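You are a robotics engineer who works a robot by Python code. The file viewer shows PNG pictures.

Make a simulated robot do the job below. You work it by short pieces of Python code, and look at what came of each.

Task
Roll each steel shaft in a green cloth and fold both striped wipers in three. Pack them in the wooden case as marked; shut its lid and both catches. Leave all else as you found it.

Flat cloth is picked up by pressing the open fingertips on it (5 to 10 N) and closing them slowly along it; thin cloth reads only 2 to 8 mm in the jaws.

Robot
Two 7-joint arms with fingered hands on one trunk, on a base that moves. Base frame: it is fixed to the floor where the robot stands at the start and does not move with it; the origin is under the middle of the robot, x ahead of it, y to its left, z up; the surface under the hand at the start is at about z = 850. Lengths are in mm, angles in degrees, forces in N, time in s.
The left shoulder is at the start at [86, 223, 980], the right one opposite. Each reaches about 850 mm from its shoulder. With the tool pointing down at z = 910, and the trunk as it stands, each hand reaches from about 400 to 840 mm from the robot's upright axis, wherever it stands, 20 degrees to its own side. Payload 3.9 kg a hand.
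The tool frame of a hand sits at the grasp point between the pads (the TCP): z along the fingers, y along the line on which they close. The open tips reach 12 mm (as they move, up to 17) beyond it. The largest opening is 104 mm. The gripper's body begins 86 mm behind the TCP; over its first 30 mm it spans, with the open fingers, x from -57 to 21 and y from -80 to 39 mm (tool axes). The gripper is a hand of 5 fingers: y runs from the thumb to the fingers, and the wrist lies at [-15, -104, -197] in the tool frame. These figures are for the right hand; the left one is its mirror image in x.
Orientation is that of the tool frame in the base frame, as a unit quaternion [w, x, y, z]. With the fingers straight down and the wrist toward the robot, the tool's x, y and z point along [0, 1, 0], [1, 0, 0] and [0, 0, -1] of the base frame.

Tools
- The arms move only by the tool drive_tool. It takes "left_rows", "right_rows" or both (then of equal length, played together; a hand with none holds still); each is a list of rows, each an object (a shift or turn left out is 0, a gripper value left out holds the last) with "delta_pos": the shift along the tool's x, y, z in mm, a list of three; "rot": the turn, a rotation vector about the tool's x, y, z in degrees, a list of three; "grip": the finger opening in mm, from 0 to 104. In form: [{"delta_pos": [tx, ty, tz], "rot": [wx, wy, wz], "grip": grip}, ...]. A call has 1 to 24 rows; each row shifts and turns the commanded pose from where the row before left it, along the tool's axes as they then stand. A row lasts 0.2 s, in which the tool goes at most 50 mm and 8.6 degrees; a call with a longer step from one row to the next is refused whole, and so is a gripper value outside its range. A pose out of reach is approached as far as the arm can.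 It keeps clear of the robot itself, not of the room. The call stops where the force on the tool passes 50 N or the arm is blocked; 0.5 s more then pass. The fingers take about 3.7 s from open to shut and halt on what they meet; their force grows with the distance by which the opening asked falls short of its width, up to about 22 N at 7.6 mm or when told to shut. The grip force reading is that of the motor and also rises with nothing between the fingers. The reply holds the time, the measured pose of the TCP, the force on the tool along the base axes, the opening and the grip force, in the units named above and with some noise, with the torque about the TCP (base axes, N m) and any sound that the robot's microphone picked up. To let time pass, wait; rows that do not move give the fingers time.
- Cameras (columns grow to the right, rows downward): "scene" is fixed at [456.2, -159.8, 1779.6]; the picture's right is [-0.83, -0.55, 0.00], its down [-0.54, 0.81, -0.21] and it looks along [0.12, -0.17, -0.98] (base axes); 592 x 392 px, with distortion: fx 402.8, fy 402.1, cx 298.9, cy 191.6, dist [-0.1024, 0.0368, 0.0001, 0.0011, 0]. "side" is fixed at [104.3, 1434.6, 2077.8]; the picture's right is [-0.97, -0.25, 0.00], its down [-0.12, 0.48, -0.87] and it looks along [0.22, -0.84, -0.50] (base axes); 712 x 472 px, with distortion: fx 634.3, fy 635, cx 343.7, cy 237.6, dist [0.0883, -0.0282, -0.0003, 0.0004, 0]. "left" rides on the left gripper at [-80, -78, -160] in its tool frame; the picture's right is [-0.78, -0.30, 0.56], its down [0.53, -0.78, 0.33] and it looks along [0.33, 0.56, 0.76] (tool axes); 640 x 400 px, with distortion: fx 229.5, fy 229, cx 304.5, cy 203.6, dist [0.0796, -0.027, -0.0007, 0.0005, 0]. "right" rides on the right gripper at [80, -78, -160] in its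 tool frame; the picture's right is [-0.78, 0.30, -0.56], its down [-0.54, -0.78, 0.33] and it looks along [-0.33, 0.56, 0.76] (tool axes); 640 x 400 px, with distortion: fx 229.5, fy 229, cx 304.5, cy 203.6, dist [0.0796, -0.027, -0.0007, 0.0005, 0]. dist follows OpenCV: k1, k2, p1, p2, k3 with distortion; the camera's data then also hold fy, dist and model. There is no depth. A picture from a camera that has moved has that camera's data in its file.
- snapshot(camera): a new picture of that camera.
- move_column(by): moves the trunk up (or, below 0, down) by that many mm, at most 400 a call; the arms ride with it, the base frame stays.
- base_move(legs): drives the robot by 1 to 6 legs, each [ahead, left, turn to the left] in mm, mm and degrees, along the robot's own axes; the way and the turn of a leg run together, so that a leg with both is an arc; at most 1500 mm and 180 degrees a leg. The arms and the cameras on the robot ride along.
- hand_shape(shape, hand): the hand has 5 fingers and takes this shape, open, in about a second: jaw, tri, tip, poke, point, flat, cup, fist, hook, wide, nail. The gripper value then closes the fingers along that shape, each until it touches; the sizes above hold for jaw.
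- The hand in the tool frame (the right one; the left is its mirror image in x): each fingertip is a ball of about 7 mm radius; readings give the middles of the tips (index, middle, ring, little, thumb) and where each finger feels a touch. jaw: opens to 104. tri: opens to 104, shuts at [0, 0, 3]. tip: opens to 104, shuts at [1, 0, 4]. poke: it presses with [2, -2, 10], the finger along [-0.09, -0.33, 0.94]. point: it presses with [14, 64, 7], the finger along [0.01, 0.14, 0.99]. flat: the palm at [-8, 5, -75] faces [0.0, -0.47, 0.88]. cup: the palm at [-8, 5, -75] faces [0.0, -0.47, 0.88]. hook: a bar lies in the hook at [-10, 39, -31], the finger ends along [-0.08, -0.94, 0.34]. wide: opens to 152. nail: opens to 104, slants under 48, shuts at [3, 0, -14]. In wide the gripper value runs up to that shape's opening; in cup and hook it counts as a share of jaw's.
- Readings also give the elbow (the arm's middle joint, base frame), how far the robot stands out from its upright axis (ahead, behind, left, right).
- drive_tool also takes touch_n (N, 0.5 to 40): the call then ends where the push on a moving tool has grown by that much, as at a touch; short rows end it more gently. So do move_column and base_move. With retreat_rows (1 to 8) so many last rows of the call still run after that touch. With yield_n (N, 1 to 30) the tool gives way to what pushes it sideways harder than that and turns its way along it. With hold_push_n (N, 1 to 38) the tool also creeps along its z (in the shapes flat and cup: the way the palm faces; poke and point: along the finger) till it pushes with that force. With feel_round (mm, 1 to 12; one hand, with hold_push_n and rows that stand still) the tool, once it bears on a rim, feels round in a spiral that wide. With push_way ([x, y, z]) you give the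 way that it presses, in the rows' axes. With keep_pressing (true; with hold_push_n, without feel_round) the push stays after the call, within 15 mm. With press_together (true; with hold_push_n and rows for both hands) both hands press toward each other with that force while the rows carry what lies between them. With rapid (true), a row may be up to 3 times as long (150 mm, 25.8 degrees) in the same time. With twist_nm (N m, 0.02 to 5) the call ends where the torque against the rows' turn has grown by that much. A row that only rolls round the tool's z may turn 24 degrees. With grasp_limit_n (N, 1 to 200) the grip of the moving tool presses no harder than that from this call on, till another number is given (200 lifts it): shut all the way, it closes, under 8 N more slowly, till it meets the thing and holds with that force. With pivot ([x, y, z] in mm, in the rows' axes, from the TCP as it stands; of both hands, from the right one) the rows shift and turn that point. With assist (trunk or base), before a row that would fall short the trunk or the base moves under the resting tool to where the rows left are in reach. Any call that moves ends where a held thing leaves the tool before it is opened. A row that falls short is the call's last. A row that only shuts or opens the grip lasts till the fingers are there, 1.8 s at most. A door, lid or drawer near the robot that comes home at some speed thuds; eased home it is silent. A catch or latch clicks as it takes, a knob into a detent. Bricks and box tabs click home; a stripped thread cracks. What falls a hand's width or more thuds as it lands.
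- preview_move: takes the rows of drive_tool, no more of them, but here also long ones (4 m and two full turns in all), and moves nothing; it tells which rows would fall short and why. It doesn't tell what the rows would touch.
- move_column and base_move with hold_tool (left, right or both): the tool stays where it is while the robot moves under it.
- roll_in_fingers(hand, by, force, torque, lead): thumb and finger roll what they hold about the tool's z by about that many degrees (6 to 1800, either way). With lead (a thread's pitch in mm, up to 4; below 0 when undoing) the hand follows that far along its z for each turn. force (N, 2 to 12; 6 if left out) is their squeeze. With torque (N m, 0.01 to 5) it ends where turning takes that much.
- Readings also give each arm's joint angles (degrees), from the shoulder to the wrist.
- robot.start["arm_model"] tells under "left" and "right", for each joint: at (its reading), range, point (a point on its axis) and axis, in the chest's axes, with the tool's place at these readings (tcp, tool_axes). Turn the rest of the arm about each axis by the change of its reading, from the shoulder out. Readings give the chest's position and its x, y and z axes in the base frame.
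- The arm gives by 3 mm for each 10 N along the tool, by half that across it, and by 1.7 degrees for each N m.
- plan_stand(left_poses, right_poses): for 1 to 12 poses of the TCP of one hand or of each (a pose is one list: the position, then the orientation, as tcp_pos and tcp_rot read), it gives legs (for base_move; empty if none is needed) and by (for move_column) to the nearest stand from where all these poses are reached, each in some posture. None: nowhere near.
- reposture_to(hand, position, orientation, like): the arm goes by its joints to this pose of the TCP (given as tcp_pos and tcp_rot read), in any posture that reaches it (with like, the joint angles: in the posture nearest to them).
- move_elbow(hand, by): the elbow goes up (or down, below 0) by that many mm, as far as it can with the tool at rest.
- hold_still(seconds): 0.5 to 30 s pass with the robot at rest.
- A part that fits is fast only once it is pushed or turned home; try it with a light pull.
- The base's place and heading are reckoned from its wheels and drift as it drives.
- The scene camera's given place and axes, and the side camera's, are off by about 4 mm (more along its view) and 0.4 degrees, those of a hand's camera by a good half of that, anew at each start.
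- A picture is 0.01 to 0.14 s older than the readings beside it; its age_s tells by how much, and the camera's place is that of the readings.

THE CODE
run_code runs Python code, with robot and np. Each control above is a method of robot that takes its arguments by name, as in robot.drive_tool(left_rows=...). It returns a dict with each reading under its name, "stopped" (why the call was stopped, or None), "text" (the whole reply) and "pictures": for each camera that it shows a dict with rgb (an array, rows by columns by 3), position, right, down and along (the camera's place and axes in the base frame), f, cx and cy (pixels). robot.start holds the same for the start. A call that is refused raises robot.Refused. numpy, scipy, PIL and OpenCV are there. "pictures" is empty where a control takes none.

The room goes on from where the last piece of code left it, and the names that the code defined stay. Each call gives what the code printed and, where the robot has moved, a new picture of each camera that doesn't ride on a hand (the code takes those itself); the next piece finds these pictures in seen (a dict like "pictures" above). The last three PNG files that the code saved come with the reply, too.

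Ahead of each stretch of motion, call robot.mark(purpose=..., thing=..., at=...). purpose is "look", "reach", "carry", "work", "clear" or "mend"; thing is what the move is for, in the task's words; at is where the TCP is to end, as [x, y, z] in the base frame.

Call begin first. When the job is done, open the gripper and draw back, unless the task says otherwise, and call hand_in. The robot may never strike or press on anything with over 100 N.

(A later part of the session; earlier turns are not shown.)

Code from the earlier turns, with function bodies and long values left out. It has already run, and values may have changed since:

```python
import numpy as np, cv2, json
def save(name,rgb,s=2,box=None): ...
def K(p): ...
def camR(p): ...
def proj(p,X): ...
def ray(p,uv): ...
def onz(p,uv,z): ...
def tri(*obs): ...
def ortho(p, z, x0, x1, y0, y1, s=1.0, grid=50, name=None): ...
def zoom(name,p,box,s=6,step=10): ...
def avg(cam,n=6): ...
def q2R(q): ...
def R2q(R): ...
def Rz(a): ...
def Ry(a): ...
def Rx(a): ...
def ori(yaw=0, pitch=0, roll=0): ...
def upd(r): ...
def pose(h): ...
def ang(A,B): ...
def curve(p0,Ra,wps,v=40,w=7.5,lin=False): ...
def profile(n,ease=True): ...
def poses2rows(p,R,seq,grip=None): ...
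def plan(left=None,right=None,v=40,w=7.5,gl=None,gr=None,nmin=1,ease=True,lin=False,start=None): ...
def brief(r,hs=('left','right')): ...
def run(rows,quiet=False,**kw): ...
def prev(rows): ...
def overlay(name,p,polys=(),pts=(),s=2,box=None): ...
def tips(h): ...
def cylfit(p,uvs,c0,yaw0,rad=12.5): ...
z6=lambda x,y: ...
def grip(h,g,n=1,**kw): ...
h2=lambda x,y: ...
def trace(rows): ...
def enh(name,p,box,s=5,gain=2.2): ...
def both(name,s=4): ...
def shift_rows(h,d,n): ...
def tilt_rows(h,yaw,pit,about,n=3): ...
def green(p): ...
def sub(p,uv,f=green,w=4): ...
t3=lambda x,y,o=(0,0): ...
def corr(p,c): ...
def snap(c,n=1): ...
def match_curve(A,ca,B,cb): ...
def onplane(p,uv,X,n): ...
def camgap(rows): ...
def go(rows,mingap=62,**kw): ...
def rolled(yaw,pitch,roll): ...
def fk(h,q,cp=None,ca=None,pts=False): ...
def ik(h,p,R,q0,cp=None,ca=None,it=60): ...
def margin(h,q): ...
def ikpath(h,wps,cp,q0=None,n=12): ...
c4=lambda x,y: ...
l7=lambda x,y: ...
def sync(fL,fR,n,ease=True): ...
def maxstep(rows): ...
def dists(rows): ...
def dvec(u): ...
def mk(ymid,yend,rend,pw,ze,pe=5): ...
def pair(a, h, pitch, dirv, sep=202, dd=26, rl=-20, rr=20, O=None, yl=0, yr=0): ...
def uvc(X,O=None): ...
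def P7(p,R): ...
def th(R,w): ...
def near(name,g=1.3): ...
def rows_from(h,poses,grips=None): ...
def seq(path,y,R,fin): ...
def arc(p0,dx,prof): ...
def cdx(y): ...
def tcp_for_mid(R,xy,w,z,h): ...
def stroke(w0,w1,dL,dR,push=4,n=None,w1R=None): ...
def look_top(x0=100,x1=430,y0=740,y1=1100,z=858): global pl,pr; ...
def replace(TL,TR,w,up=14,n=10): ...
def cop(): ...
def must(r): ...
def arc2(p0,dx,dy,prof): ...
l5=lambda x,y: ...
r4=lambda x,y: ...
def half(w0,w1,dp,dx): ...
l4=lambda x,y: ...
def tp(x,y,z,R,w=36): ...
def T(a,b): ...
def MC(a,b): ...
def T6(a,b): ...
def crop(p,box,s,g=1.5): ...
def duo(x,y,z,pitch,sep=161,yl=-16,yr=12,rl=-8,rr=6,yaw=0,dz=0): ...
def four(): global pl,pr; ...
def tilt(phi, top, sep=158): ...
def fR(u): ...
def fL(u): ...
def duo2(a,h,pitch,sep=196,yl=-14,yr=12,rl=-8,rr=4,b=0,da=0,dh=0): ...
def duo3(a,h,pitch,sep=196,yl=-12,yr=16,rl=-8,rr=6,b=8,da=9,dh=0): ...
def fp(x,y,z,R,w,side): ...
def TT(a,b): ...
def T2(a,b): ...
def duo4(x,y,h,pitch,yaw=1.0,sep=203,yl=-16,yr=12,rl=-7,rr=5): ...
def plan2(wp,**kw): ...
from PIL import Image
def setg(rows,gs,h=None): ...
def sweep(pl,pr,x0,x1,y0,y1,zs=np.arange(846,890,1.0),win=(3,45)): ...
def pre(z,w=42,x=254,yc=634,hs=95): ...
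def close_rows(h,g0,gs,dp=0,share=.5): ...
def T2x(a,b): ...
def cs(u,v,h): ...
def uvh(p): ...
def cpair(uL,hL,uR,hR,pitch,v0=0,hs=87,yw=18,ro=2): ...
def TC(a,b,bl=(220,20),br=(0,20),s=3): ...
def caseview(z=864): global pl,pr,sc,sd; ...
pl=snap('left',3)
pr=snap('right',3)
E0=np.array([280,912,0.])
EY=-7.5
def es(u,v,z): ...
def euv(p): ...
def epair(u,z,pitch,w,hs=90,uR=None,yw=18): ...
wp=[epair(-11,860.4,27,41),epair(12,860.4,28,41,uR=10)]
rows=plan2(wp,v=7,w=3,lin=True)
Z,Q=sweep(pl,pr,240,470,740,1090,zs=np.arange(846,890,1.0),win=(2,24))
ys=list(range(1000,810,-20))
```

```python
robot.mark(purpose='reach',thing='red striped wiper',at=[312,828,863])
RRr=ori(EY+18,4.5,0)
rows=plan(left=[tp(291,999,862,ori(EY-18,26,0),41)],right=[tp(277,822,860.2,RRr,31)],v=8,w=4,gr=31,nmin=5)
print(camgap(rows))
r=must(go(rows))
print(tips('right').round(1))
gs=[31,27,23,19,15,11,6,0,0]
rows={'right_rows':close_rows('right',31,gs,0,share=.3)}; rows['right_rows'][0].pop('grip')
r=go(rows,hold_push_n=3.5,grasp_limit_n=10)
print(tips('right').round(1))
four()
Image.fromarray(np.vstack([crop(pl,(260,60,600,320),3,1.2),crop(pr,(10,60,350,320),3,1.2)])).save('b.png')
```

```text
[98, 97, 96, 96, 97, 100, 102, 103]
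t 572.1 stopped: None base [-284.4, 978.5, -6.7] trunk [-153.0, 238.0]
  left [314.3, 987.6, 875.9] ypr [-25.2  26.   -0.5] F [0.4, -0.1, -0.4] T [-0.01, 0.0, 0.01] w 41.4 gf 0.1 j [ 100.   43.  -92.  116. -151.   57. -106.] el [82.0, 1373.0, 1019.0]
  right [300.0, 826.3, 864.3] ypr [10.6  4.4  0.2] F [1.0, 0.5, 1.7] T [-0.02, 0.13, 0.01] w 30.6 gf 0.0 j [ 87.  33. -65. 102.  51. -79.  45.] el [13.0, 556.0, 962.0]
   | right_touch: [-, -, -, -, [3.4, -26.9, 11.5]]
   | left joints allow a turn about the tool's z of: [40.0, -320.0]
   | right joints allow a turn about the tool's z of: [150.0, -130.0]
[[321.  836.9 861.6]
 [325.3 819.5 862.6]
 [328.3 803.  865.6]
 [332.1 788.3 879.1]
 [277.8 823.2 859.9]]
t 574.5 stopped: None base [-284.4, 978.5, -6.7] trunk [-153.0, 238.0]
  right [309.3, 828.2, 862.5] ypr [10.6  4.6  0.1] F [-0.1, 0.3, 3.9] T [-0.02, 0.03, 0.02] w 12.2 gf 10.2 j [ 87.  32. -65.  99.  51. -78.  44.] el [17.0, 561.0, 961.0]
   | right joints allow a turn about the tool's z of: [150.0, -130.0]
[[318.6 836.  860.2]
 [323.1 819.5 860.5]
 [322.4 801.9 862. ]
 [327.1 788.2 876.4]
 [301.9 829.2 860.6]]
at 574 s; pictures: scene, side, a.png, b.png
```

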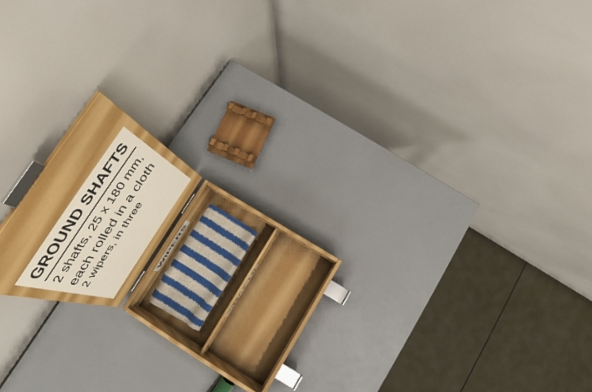

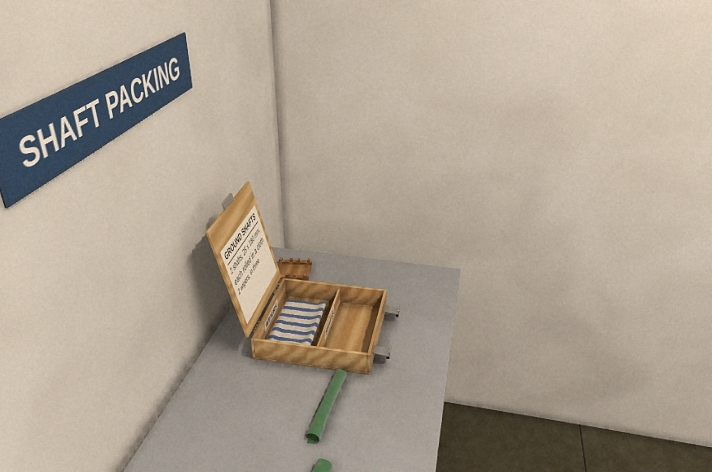

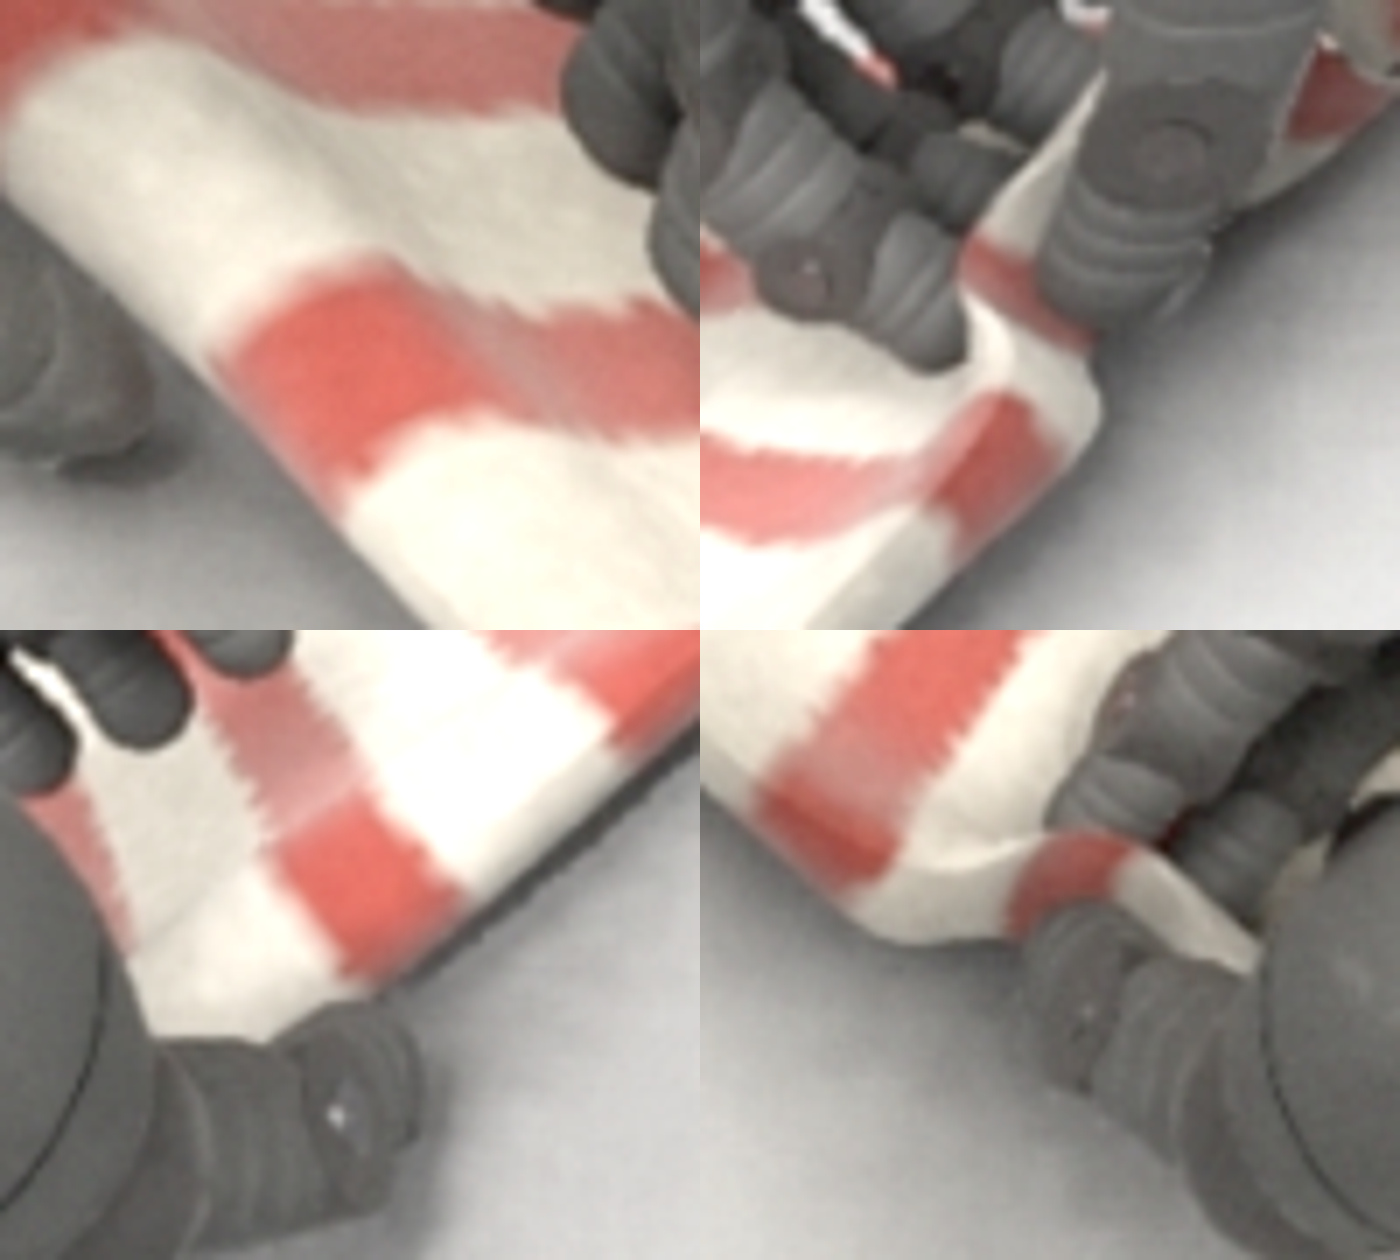

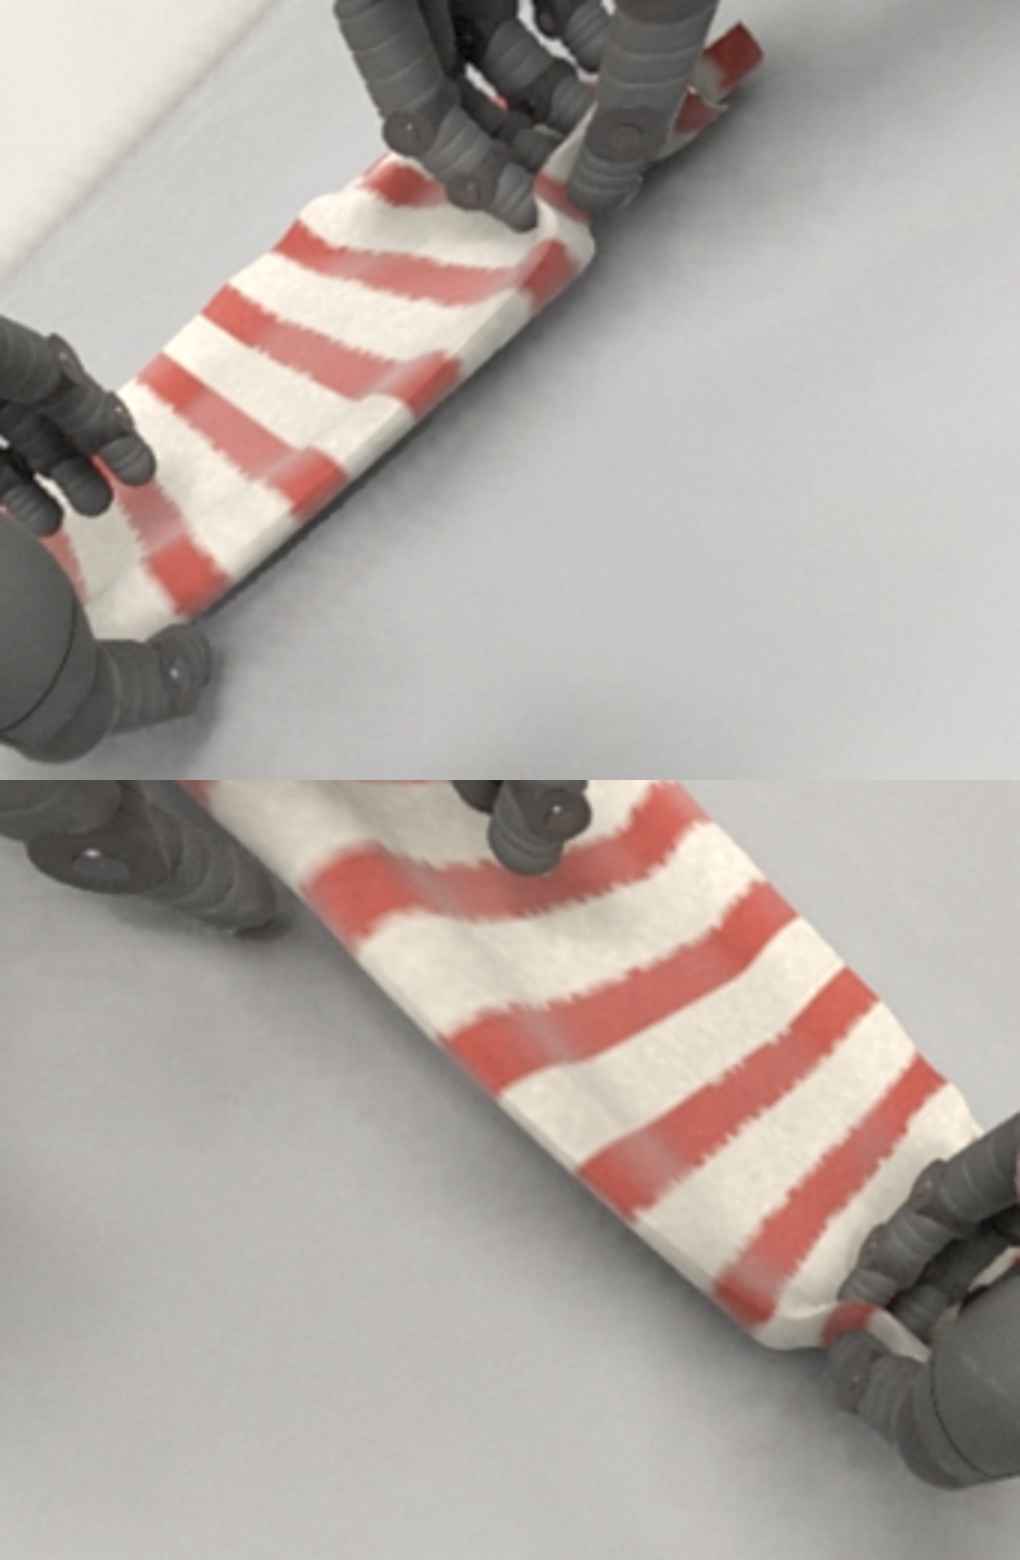

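```python
robot.mark(purpose='carry',thing='red striped wiper',at=[314,832,942])
pR,RRc=pose('right')
RL=ori(EY-18,25,0)
rows=plan(left=[tp(282,988,862,RL,41),tp(274,965,861,RL,41)],right=[(pR+[0,0,20],ori(EY+18,8,-1)),(pR+[5,3,79],ori(EY+18,22,-8))],v=11,w=3.5,nmin=4)
print(camgap(rows))
r=must(go(rows))
pl=snap('left',3); pr=snap('right',3)
Image.fromarray(np.vstack([crop(pl,(240,40,570,320),4,1.2),])).save('a.png')
Image.fromarray(np.vstack([crop(pr,(20,80,350,360),4,1.2),])).save('b.png')
Z,Q=sweep(pl,pr,240,470,740,1090,zs=np.arange(846,925,1.0),win=(2,24))
ys=list(range(1020,900,-15))
print('x   ',ys)
for x in list(range(334,274,-3)):
    print(x,[ (int(Z[470-x,1090-y]) if Q[470-x,1090-y]>.85 else 0) for y in ys])
```

```text
[104, 102, 99, 94, 90, 86, 83, 80, 78, 77]
t 576.9 stopped: None base [-284.4, 978.5, -6.7] trunk [-153.0, 238.0]
  left [296.9, 954.1, 875.4] ypr [-25.4  25.    0. ] F [0.4, 0.0, -0.2] T [-0.01, 0.02, 0.01] w 41.4 gf 0.0 j [ 102.   38.  -92.  117. -151.   63. -103.] el [99.0, 1345.0, 1024.0]
  right [314.5, 830.9, 940.0] ypr [10.4 22.  -7.7] F [0.4, 0.1, -0.3] T [0.0, 0.02, 0.01] w 6.2 gf 10.3 j [ 91.  33. -65. 110.  35. -81.  51.] el [18.0, 557.0, 979.0]
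   | left joints allow a turn about the tool's z of: [40.0, -340.0]
   | right joints allow a turn about the tool's z of: [120.0, -200.0]
x    [1020, 1005, 990, 975, 960, 945, 930, 915]
334 [0, 0, 0, 874, 0, 0, 0, 0]
331 [0, 0, 0, 876, 877, 0, 849, 0]
328 [0, 0, 0, 879, 879, 0, 851, 0]
325 [0, 0, 0, 876, 875, 863, 854, 0]
322 [0, 0, 0, 878, 877, 866, 856, 0]
319 [0, 0, 0, 880, 880, 868, 859, 0]
316 [0, 0, 0, 881, 870, 871, 861, 0]
313 [0, 0, 0, 884, 871, 872, 864, 0]
310 [0, 0, 0, 893, 873, 879, 882, 0]
307 [0, 0, 858, 0, 872, 875, 885, 895]
304 [0, 0, 860, 859, 872, 877, 886, 896]
301 [0, 0, 866, 867, 872, 878, 887, 897]
298 [0, 0, 870, 870, 869, 880, 887, 897]
295 [0, 0, 0, 899, 872, 882, 885, 900]
292 [0, 0, 0, 900, 0, 893, 888, 0]
289 [0, 0, 0, 902, 0, 895, 889, 0]
286 [0, 0, 0, 899, 0, 897, 895, 0]
283 [0, 0, 0, 902, 0, 899, 916, 0]
280 [0, 0, 0, 902, 0, 0, 919, 0]
277 [897, 0, 0, 903, 0, 920, 922, 0]
at 577 s; pictures: scene, side, a.png, b.png
```

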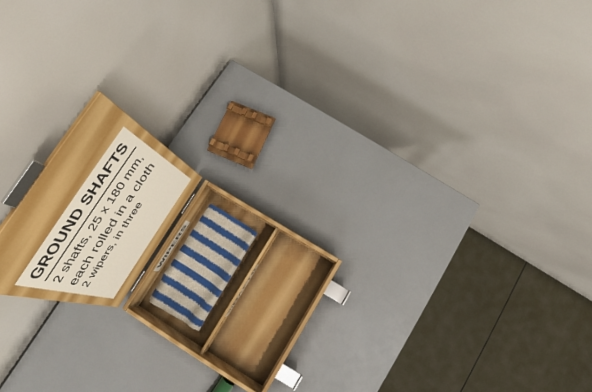

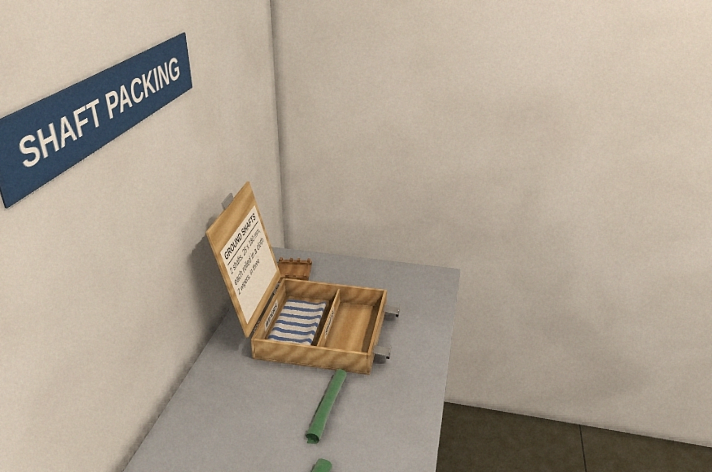

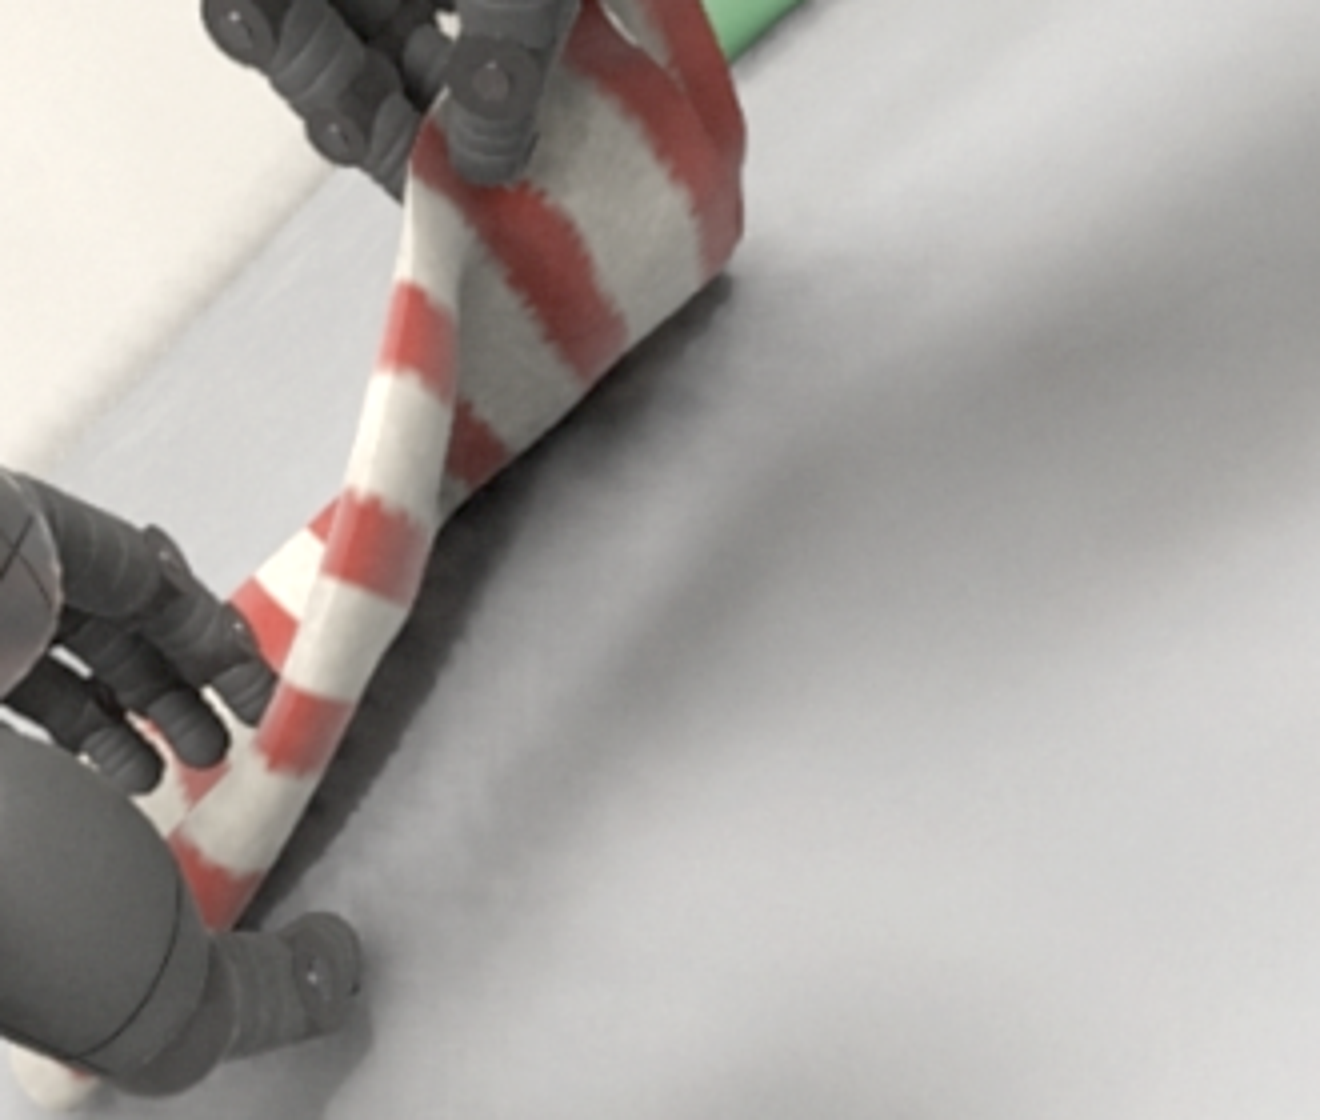

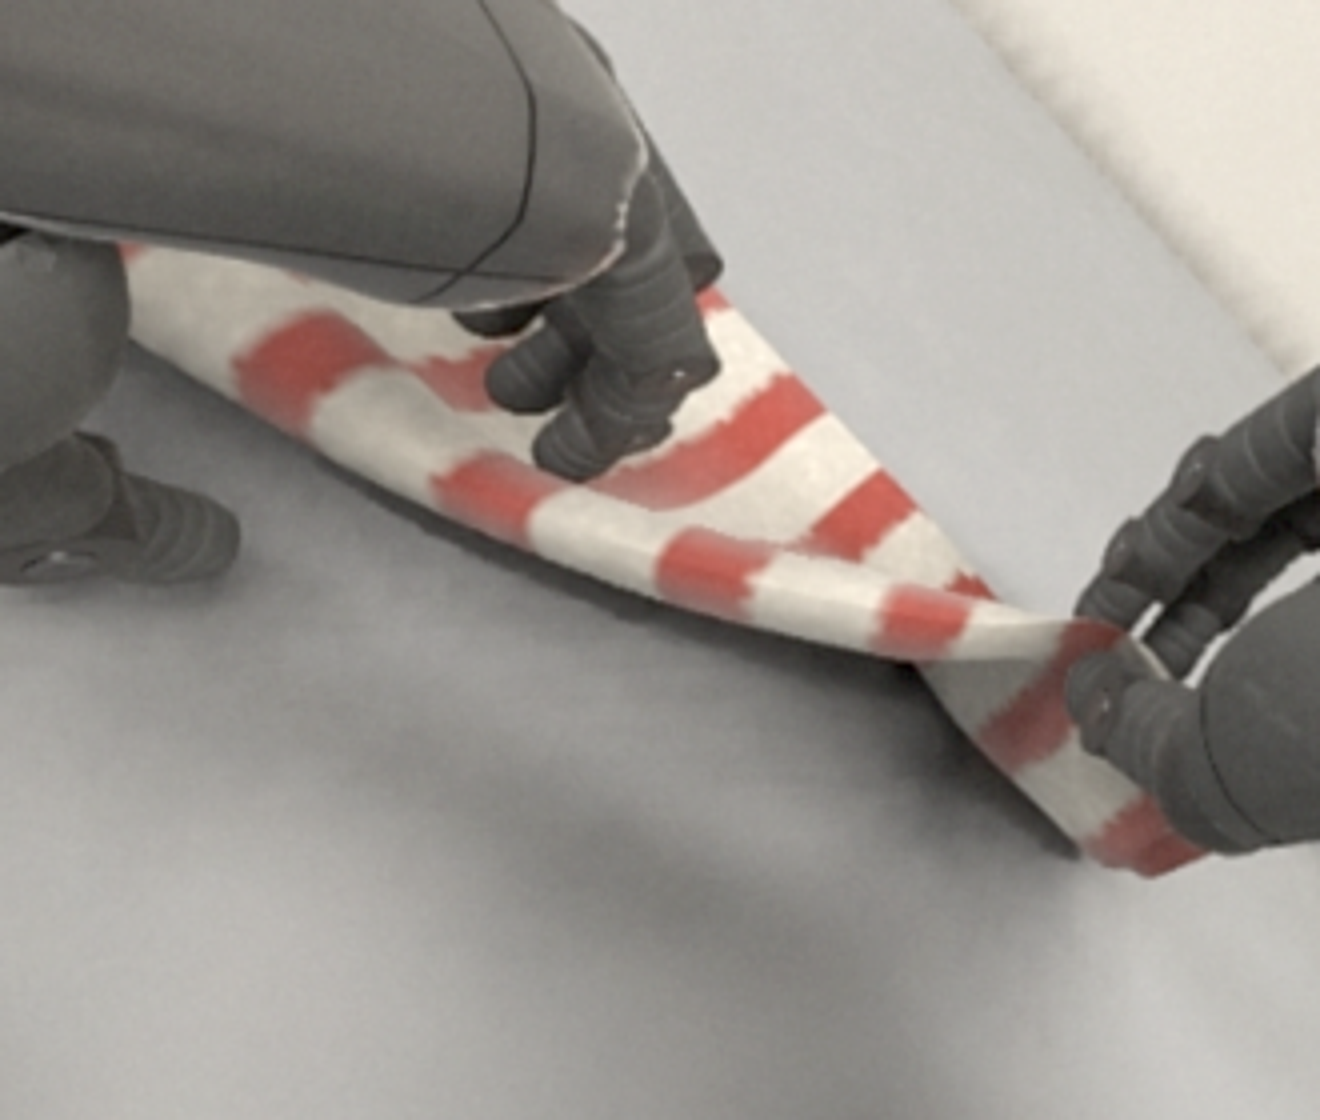

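```python
robot.mark(purpose='reach',thing='red striped wiper',at=[350,982,877])
rows=plan(left=[tp(290,956,860.5,RL,41),tp(309,955,860.5,RL,41),tp(318,974,861.5,RL,41),tp(327,993,864,RL,41)],v=8,w=3.5,nmin=4)
print(camgap(rows))
r=must(go(rows))
pl=snap('left',3); pr=snap('right',3)
Image.fromarray(np.vstack([crop(pl,(240,110,470,320),5,1.2),])).save('a.png')
Image.fromarray(np.vstack([crop(pr,(20,80,350,360),4,1.2),])).save('b.png')
```

```text
[75, 72, 68, 67, 66, 66, 70, 73, 78, 82, 85, 87]
t 579.7 stopped: None base [-284.4, 978.5, -6.7] trunk [-153.0, 238.0]
  left [349.7, 981.9, 877.3] ypr [-25.3  24.9  -0.2] F [0.2, -0.2, -0.5] T [-0.01, -0.03, 0.03] w 41.9 gf 0.1 j [ 102.   40.  -92.  108. -147.   53. -110.] el [92.0, 1358.0, 1026.0]
   | left joints allow a turn about the tool's z of: [30.0, -350.0]
at 580 s; pictures: scene, side, a.png, b.png
```

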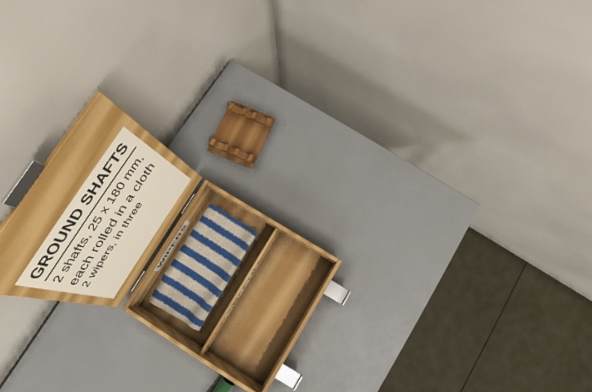

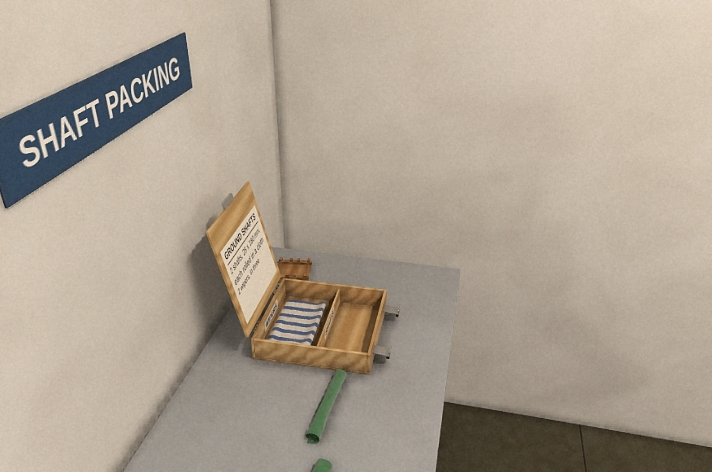

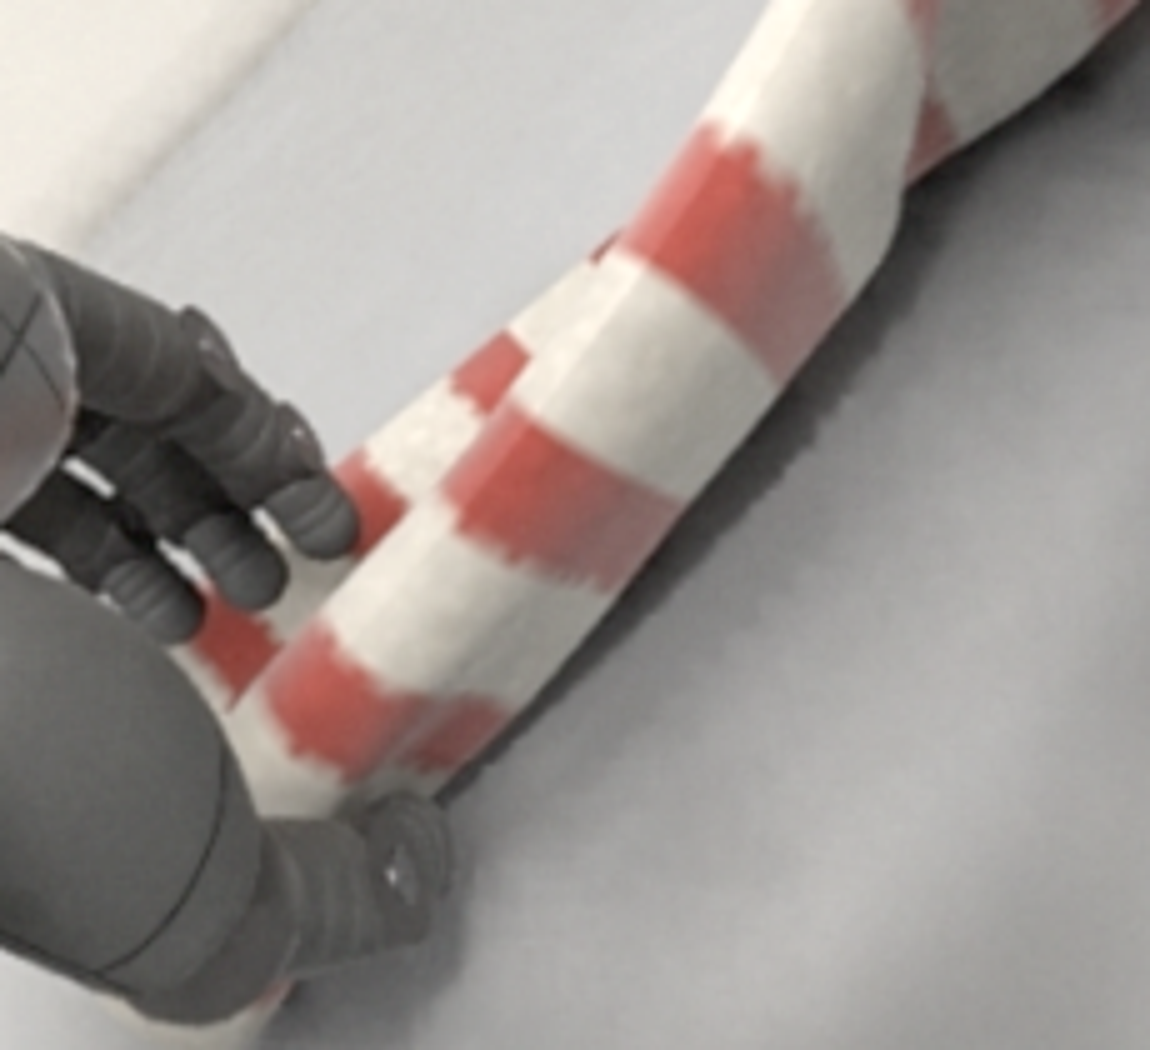

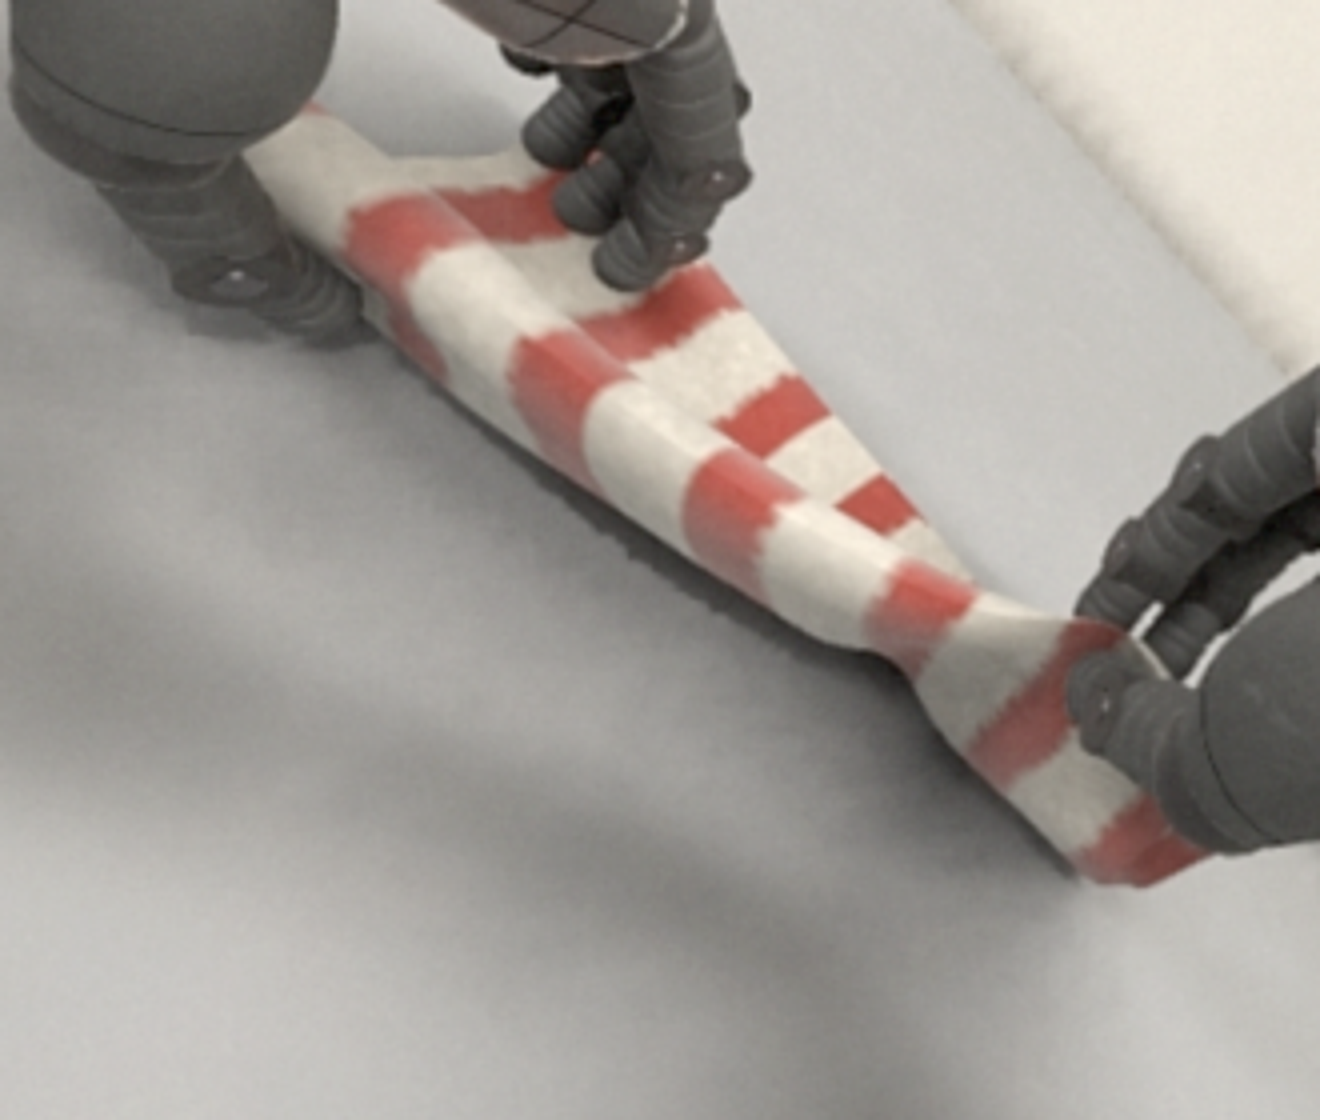

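```python
robot.mark(purpose='reach',thing='red striped wiper',at=[346,987,866])
ws=[36,31,26,21,16,11,6,0,0]
poses=[]
for i,w in enumerate(ws):
    u=min(1,(i+1)/7); R=ori(EY-18,25-14*u,0)
    poses.append(tp(327+12*u,993-1*u,864-1.7*u,R,w))
rows={'left_rows':rows_from('left',poses,ws)}
print(camgap(rows))
r=must(go(rows,grasp_limit_n=10))
print(tips('left').round())
four()
Image.fromarray(np.vstack([crop(pr,(20,80,350,360),4,1.2),])).save('b.png')
```

```text
[85, 83, 82, 81, 81, 81, 81, 80, 80]
t 582.1 stopped: None base [-284.4, 978.5, -6.7] trunk [-153.0, 238.0]
  left [345.5, 988.8, 866.6] ypr [-25.9  11.2   0.2] F [0.0, -0.3, 1.7] T [-0.02, -0.02, 0.02] w 0.0 gf 1.7 j [ 107.   37.  -94.  100. -125.   56. -123.] el [99.0, 1341.0, 1051.0]
   | left joints allow a turn about the tool's z of: [30.0, -160.0]
[[ 350.  980.  863.]
 [ 355.  998.  863.]
 [ 358. 1014.  866.]
 [ 364. 1028.  879.]
 [ 339.  992.  861.]]
at 583 s; pictures: scene, side, a.png, b.png
```

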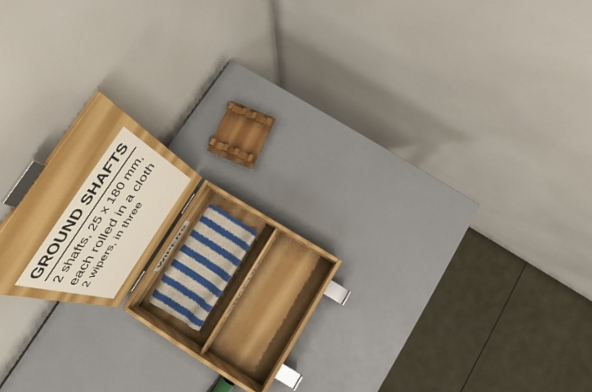

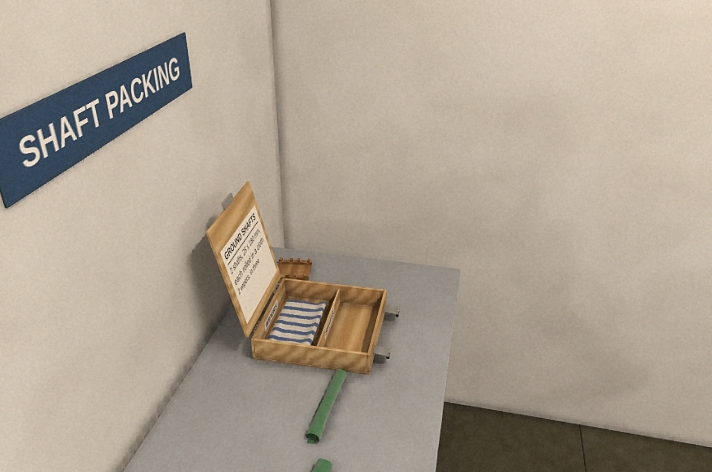

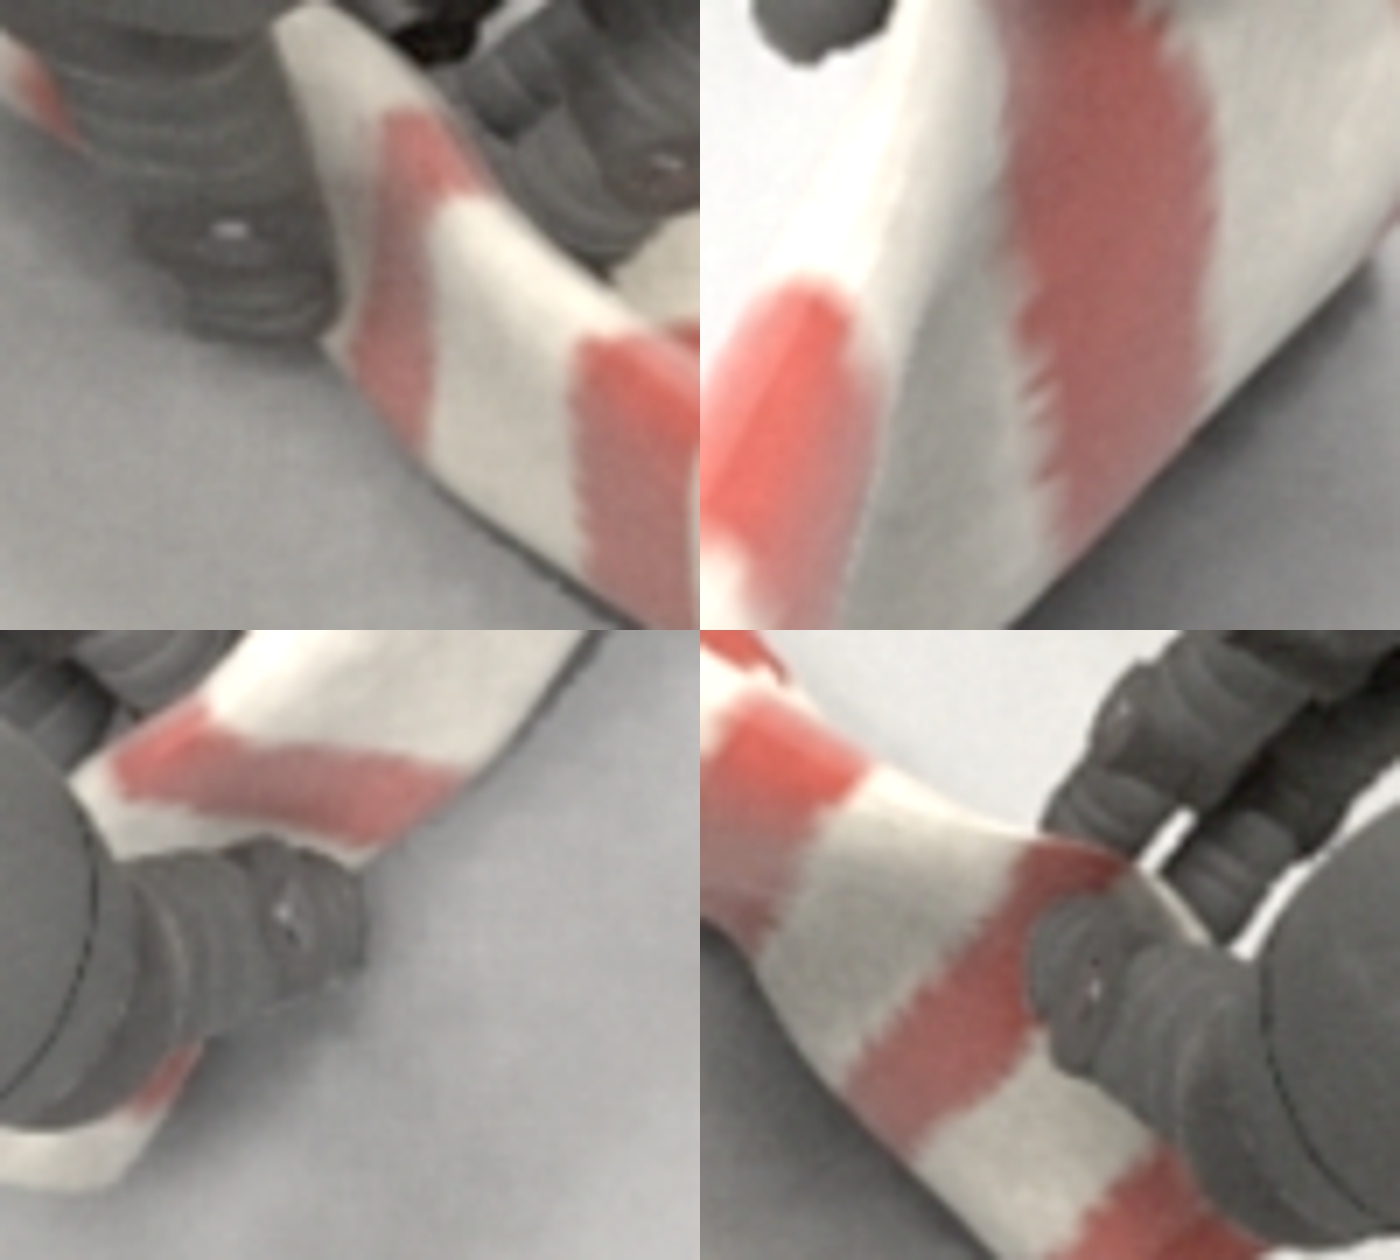

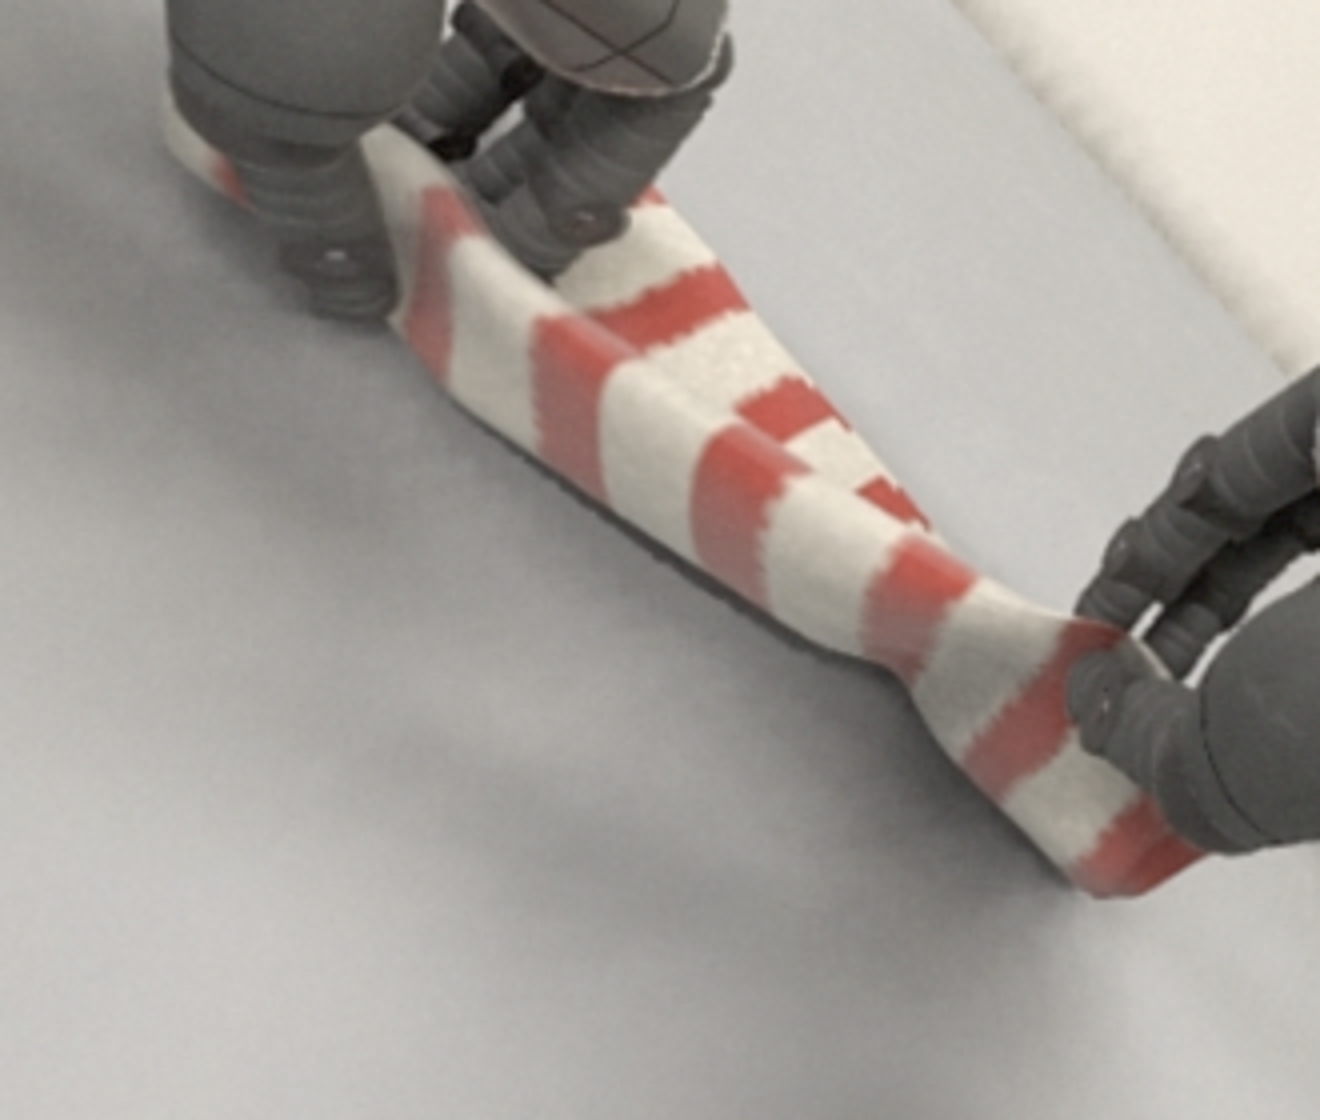

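```python
robot.mark(purpose='carry',thing='red striped wiper',at=[343,997,1062])
def e2(u,zL,zR,pitch,hs=85,ro=2): return (es(u,hs,zL),ori(EY-18,pitch,ro)),(es(u,-hs,zR),ori(EY+18,pitch,-ro))
print(euv(pose('left')[0]),euv(pose('right')[0]))
wp=[((es(54,88,895),ori(EY-18,13,0)),(es(46,-77,945),ori(EY+18,20,-6))),
    ((es(51,91,940),ori(EY-18,14,2)),(es(48,-78,962),ori(EY+18,16,-4))),
    ((es(50,91,1062),ori(EY-18,12,2)),(es(50,-78,1080),ori(EY+18,12,-2)))]
rows=plan2(wp,v=16,w=3.5)
print(camgap(rows))
r=must(go(rows))
r=upd(robot.hold_still(seconds=0.5))
pl=snap('left',2); pr=snap('right',2)
Image.fromarray(np.vstack([crop(pl,(240,40,570,360),3,1.2),])).save('a.png')
Image.fromarray(np.vstack([crop(pr,(20,40,350,360),3,1.2),])).save('b.png')
```

```text
[ 54.9  84.7 866.6] [ 44.1 -75.5 939.5]
[81, 83, 85, 86, 85, 84, 82, 81, 80, 79, 78, 77, 76, 76, 75]
t 586.2 stopped: None base [-284.4, 978.5, -6.7] trunk [-153.0, 238.0]
  left [341.8, 995.2, 1061.1] ypr [-25.5  11.9   2.1] F [0.3, -0.4, -0.7] T [0.02, 0.0, 0.05] w 0.0 gf 9.7 j [ 125.   33.  -86.   90. -103.   70. -138.] el [85.0, 1323.0, 1143.0]
  right [320.1, 828.4, 1080.3] ypr [10.3 12.1 -1.9] F [0.4, 0.2, -0.1] T [-0.01, 0.04, -0.01] w 6.2 gf 10.6 j [108.  25. -57.  88.  60. -91.  37.] el [40.0, 593.0, 1073.0]
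   | left joints allow a turn about the tool's z of: [20.0, -120.0]
   | right joints allow a turn about the tool's z of: [110.0, -100.0]
at 587 s; pictures: scene, side, a.png, b.png
```

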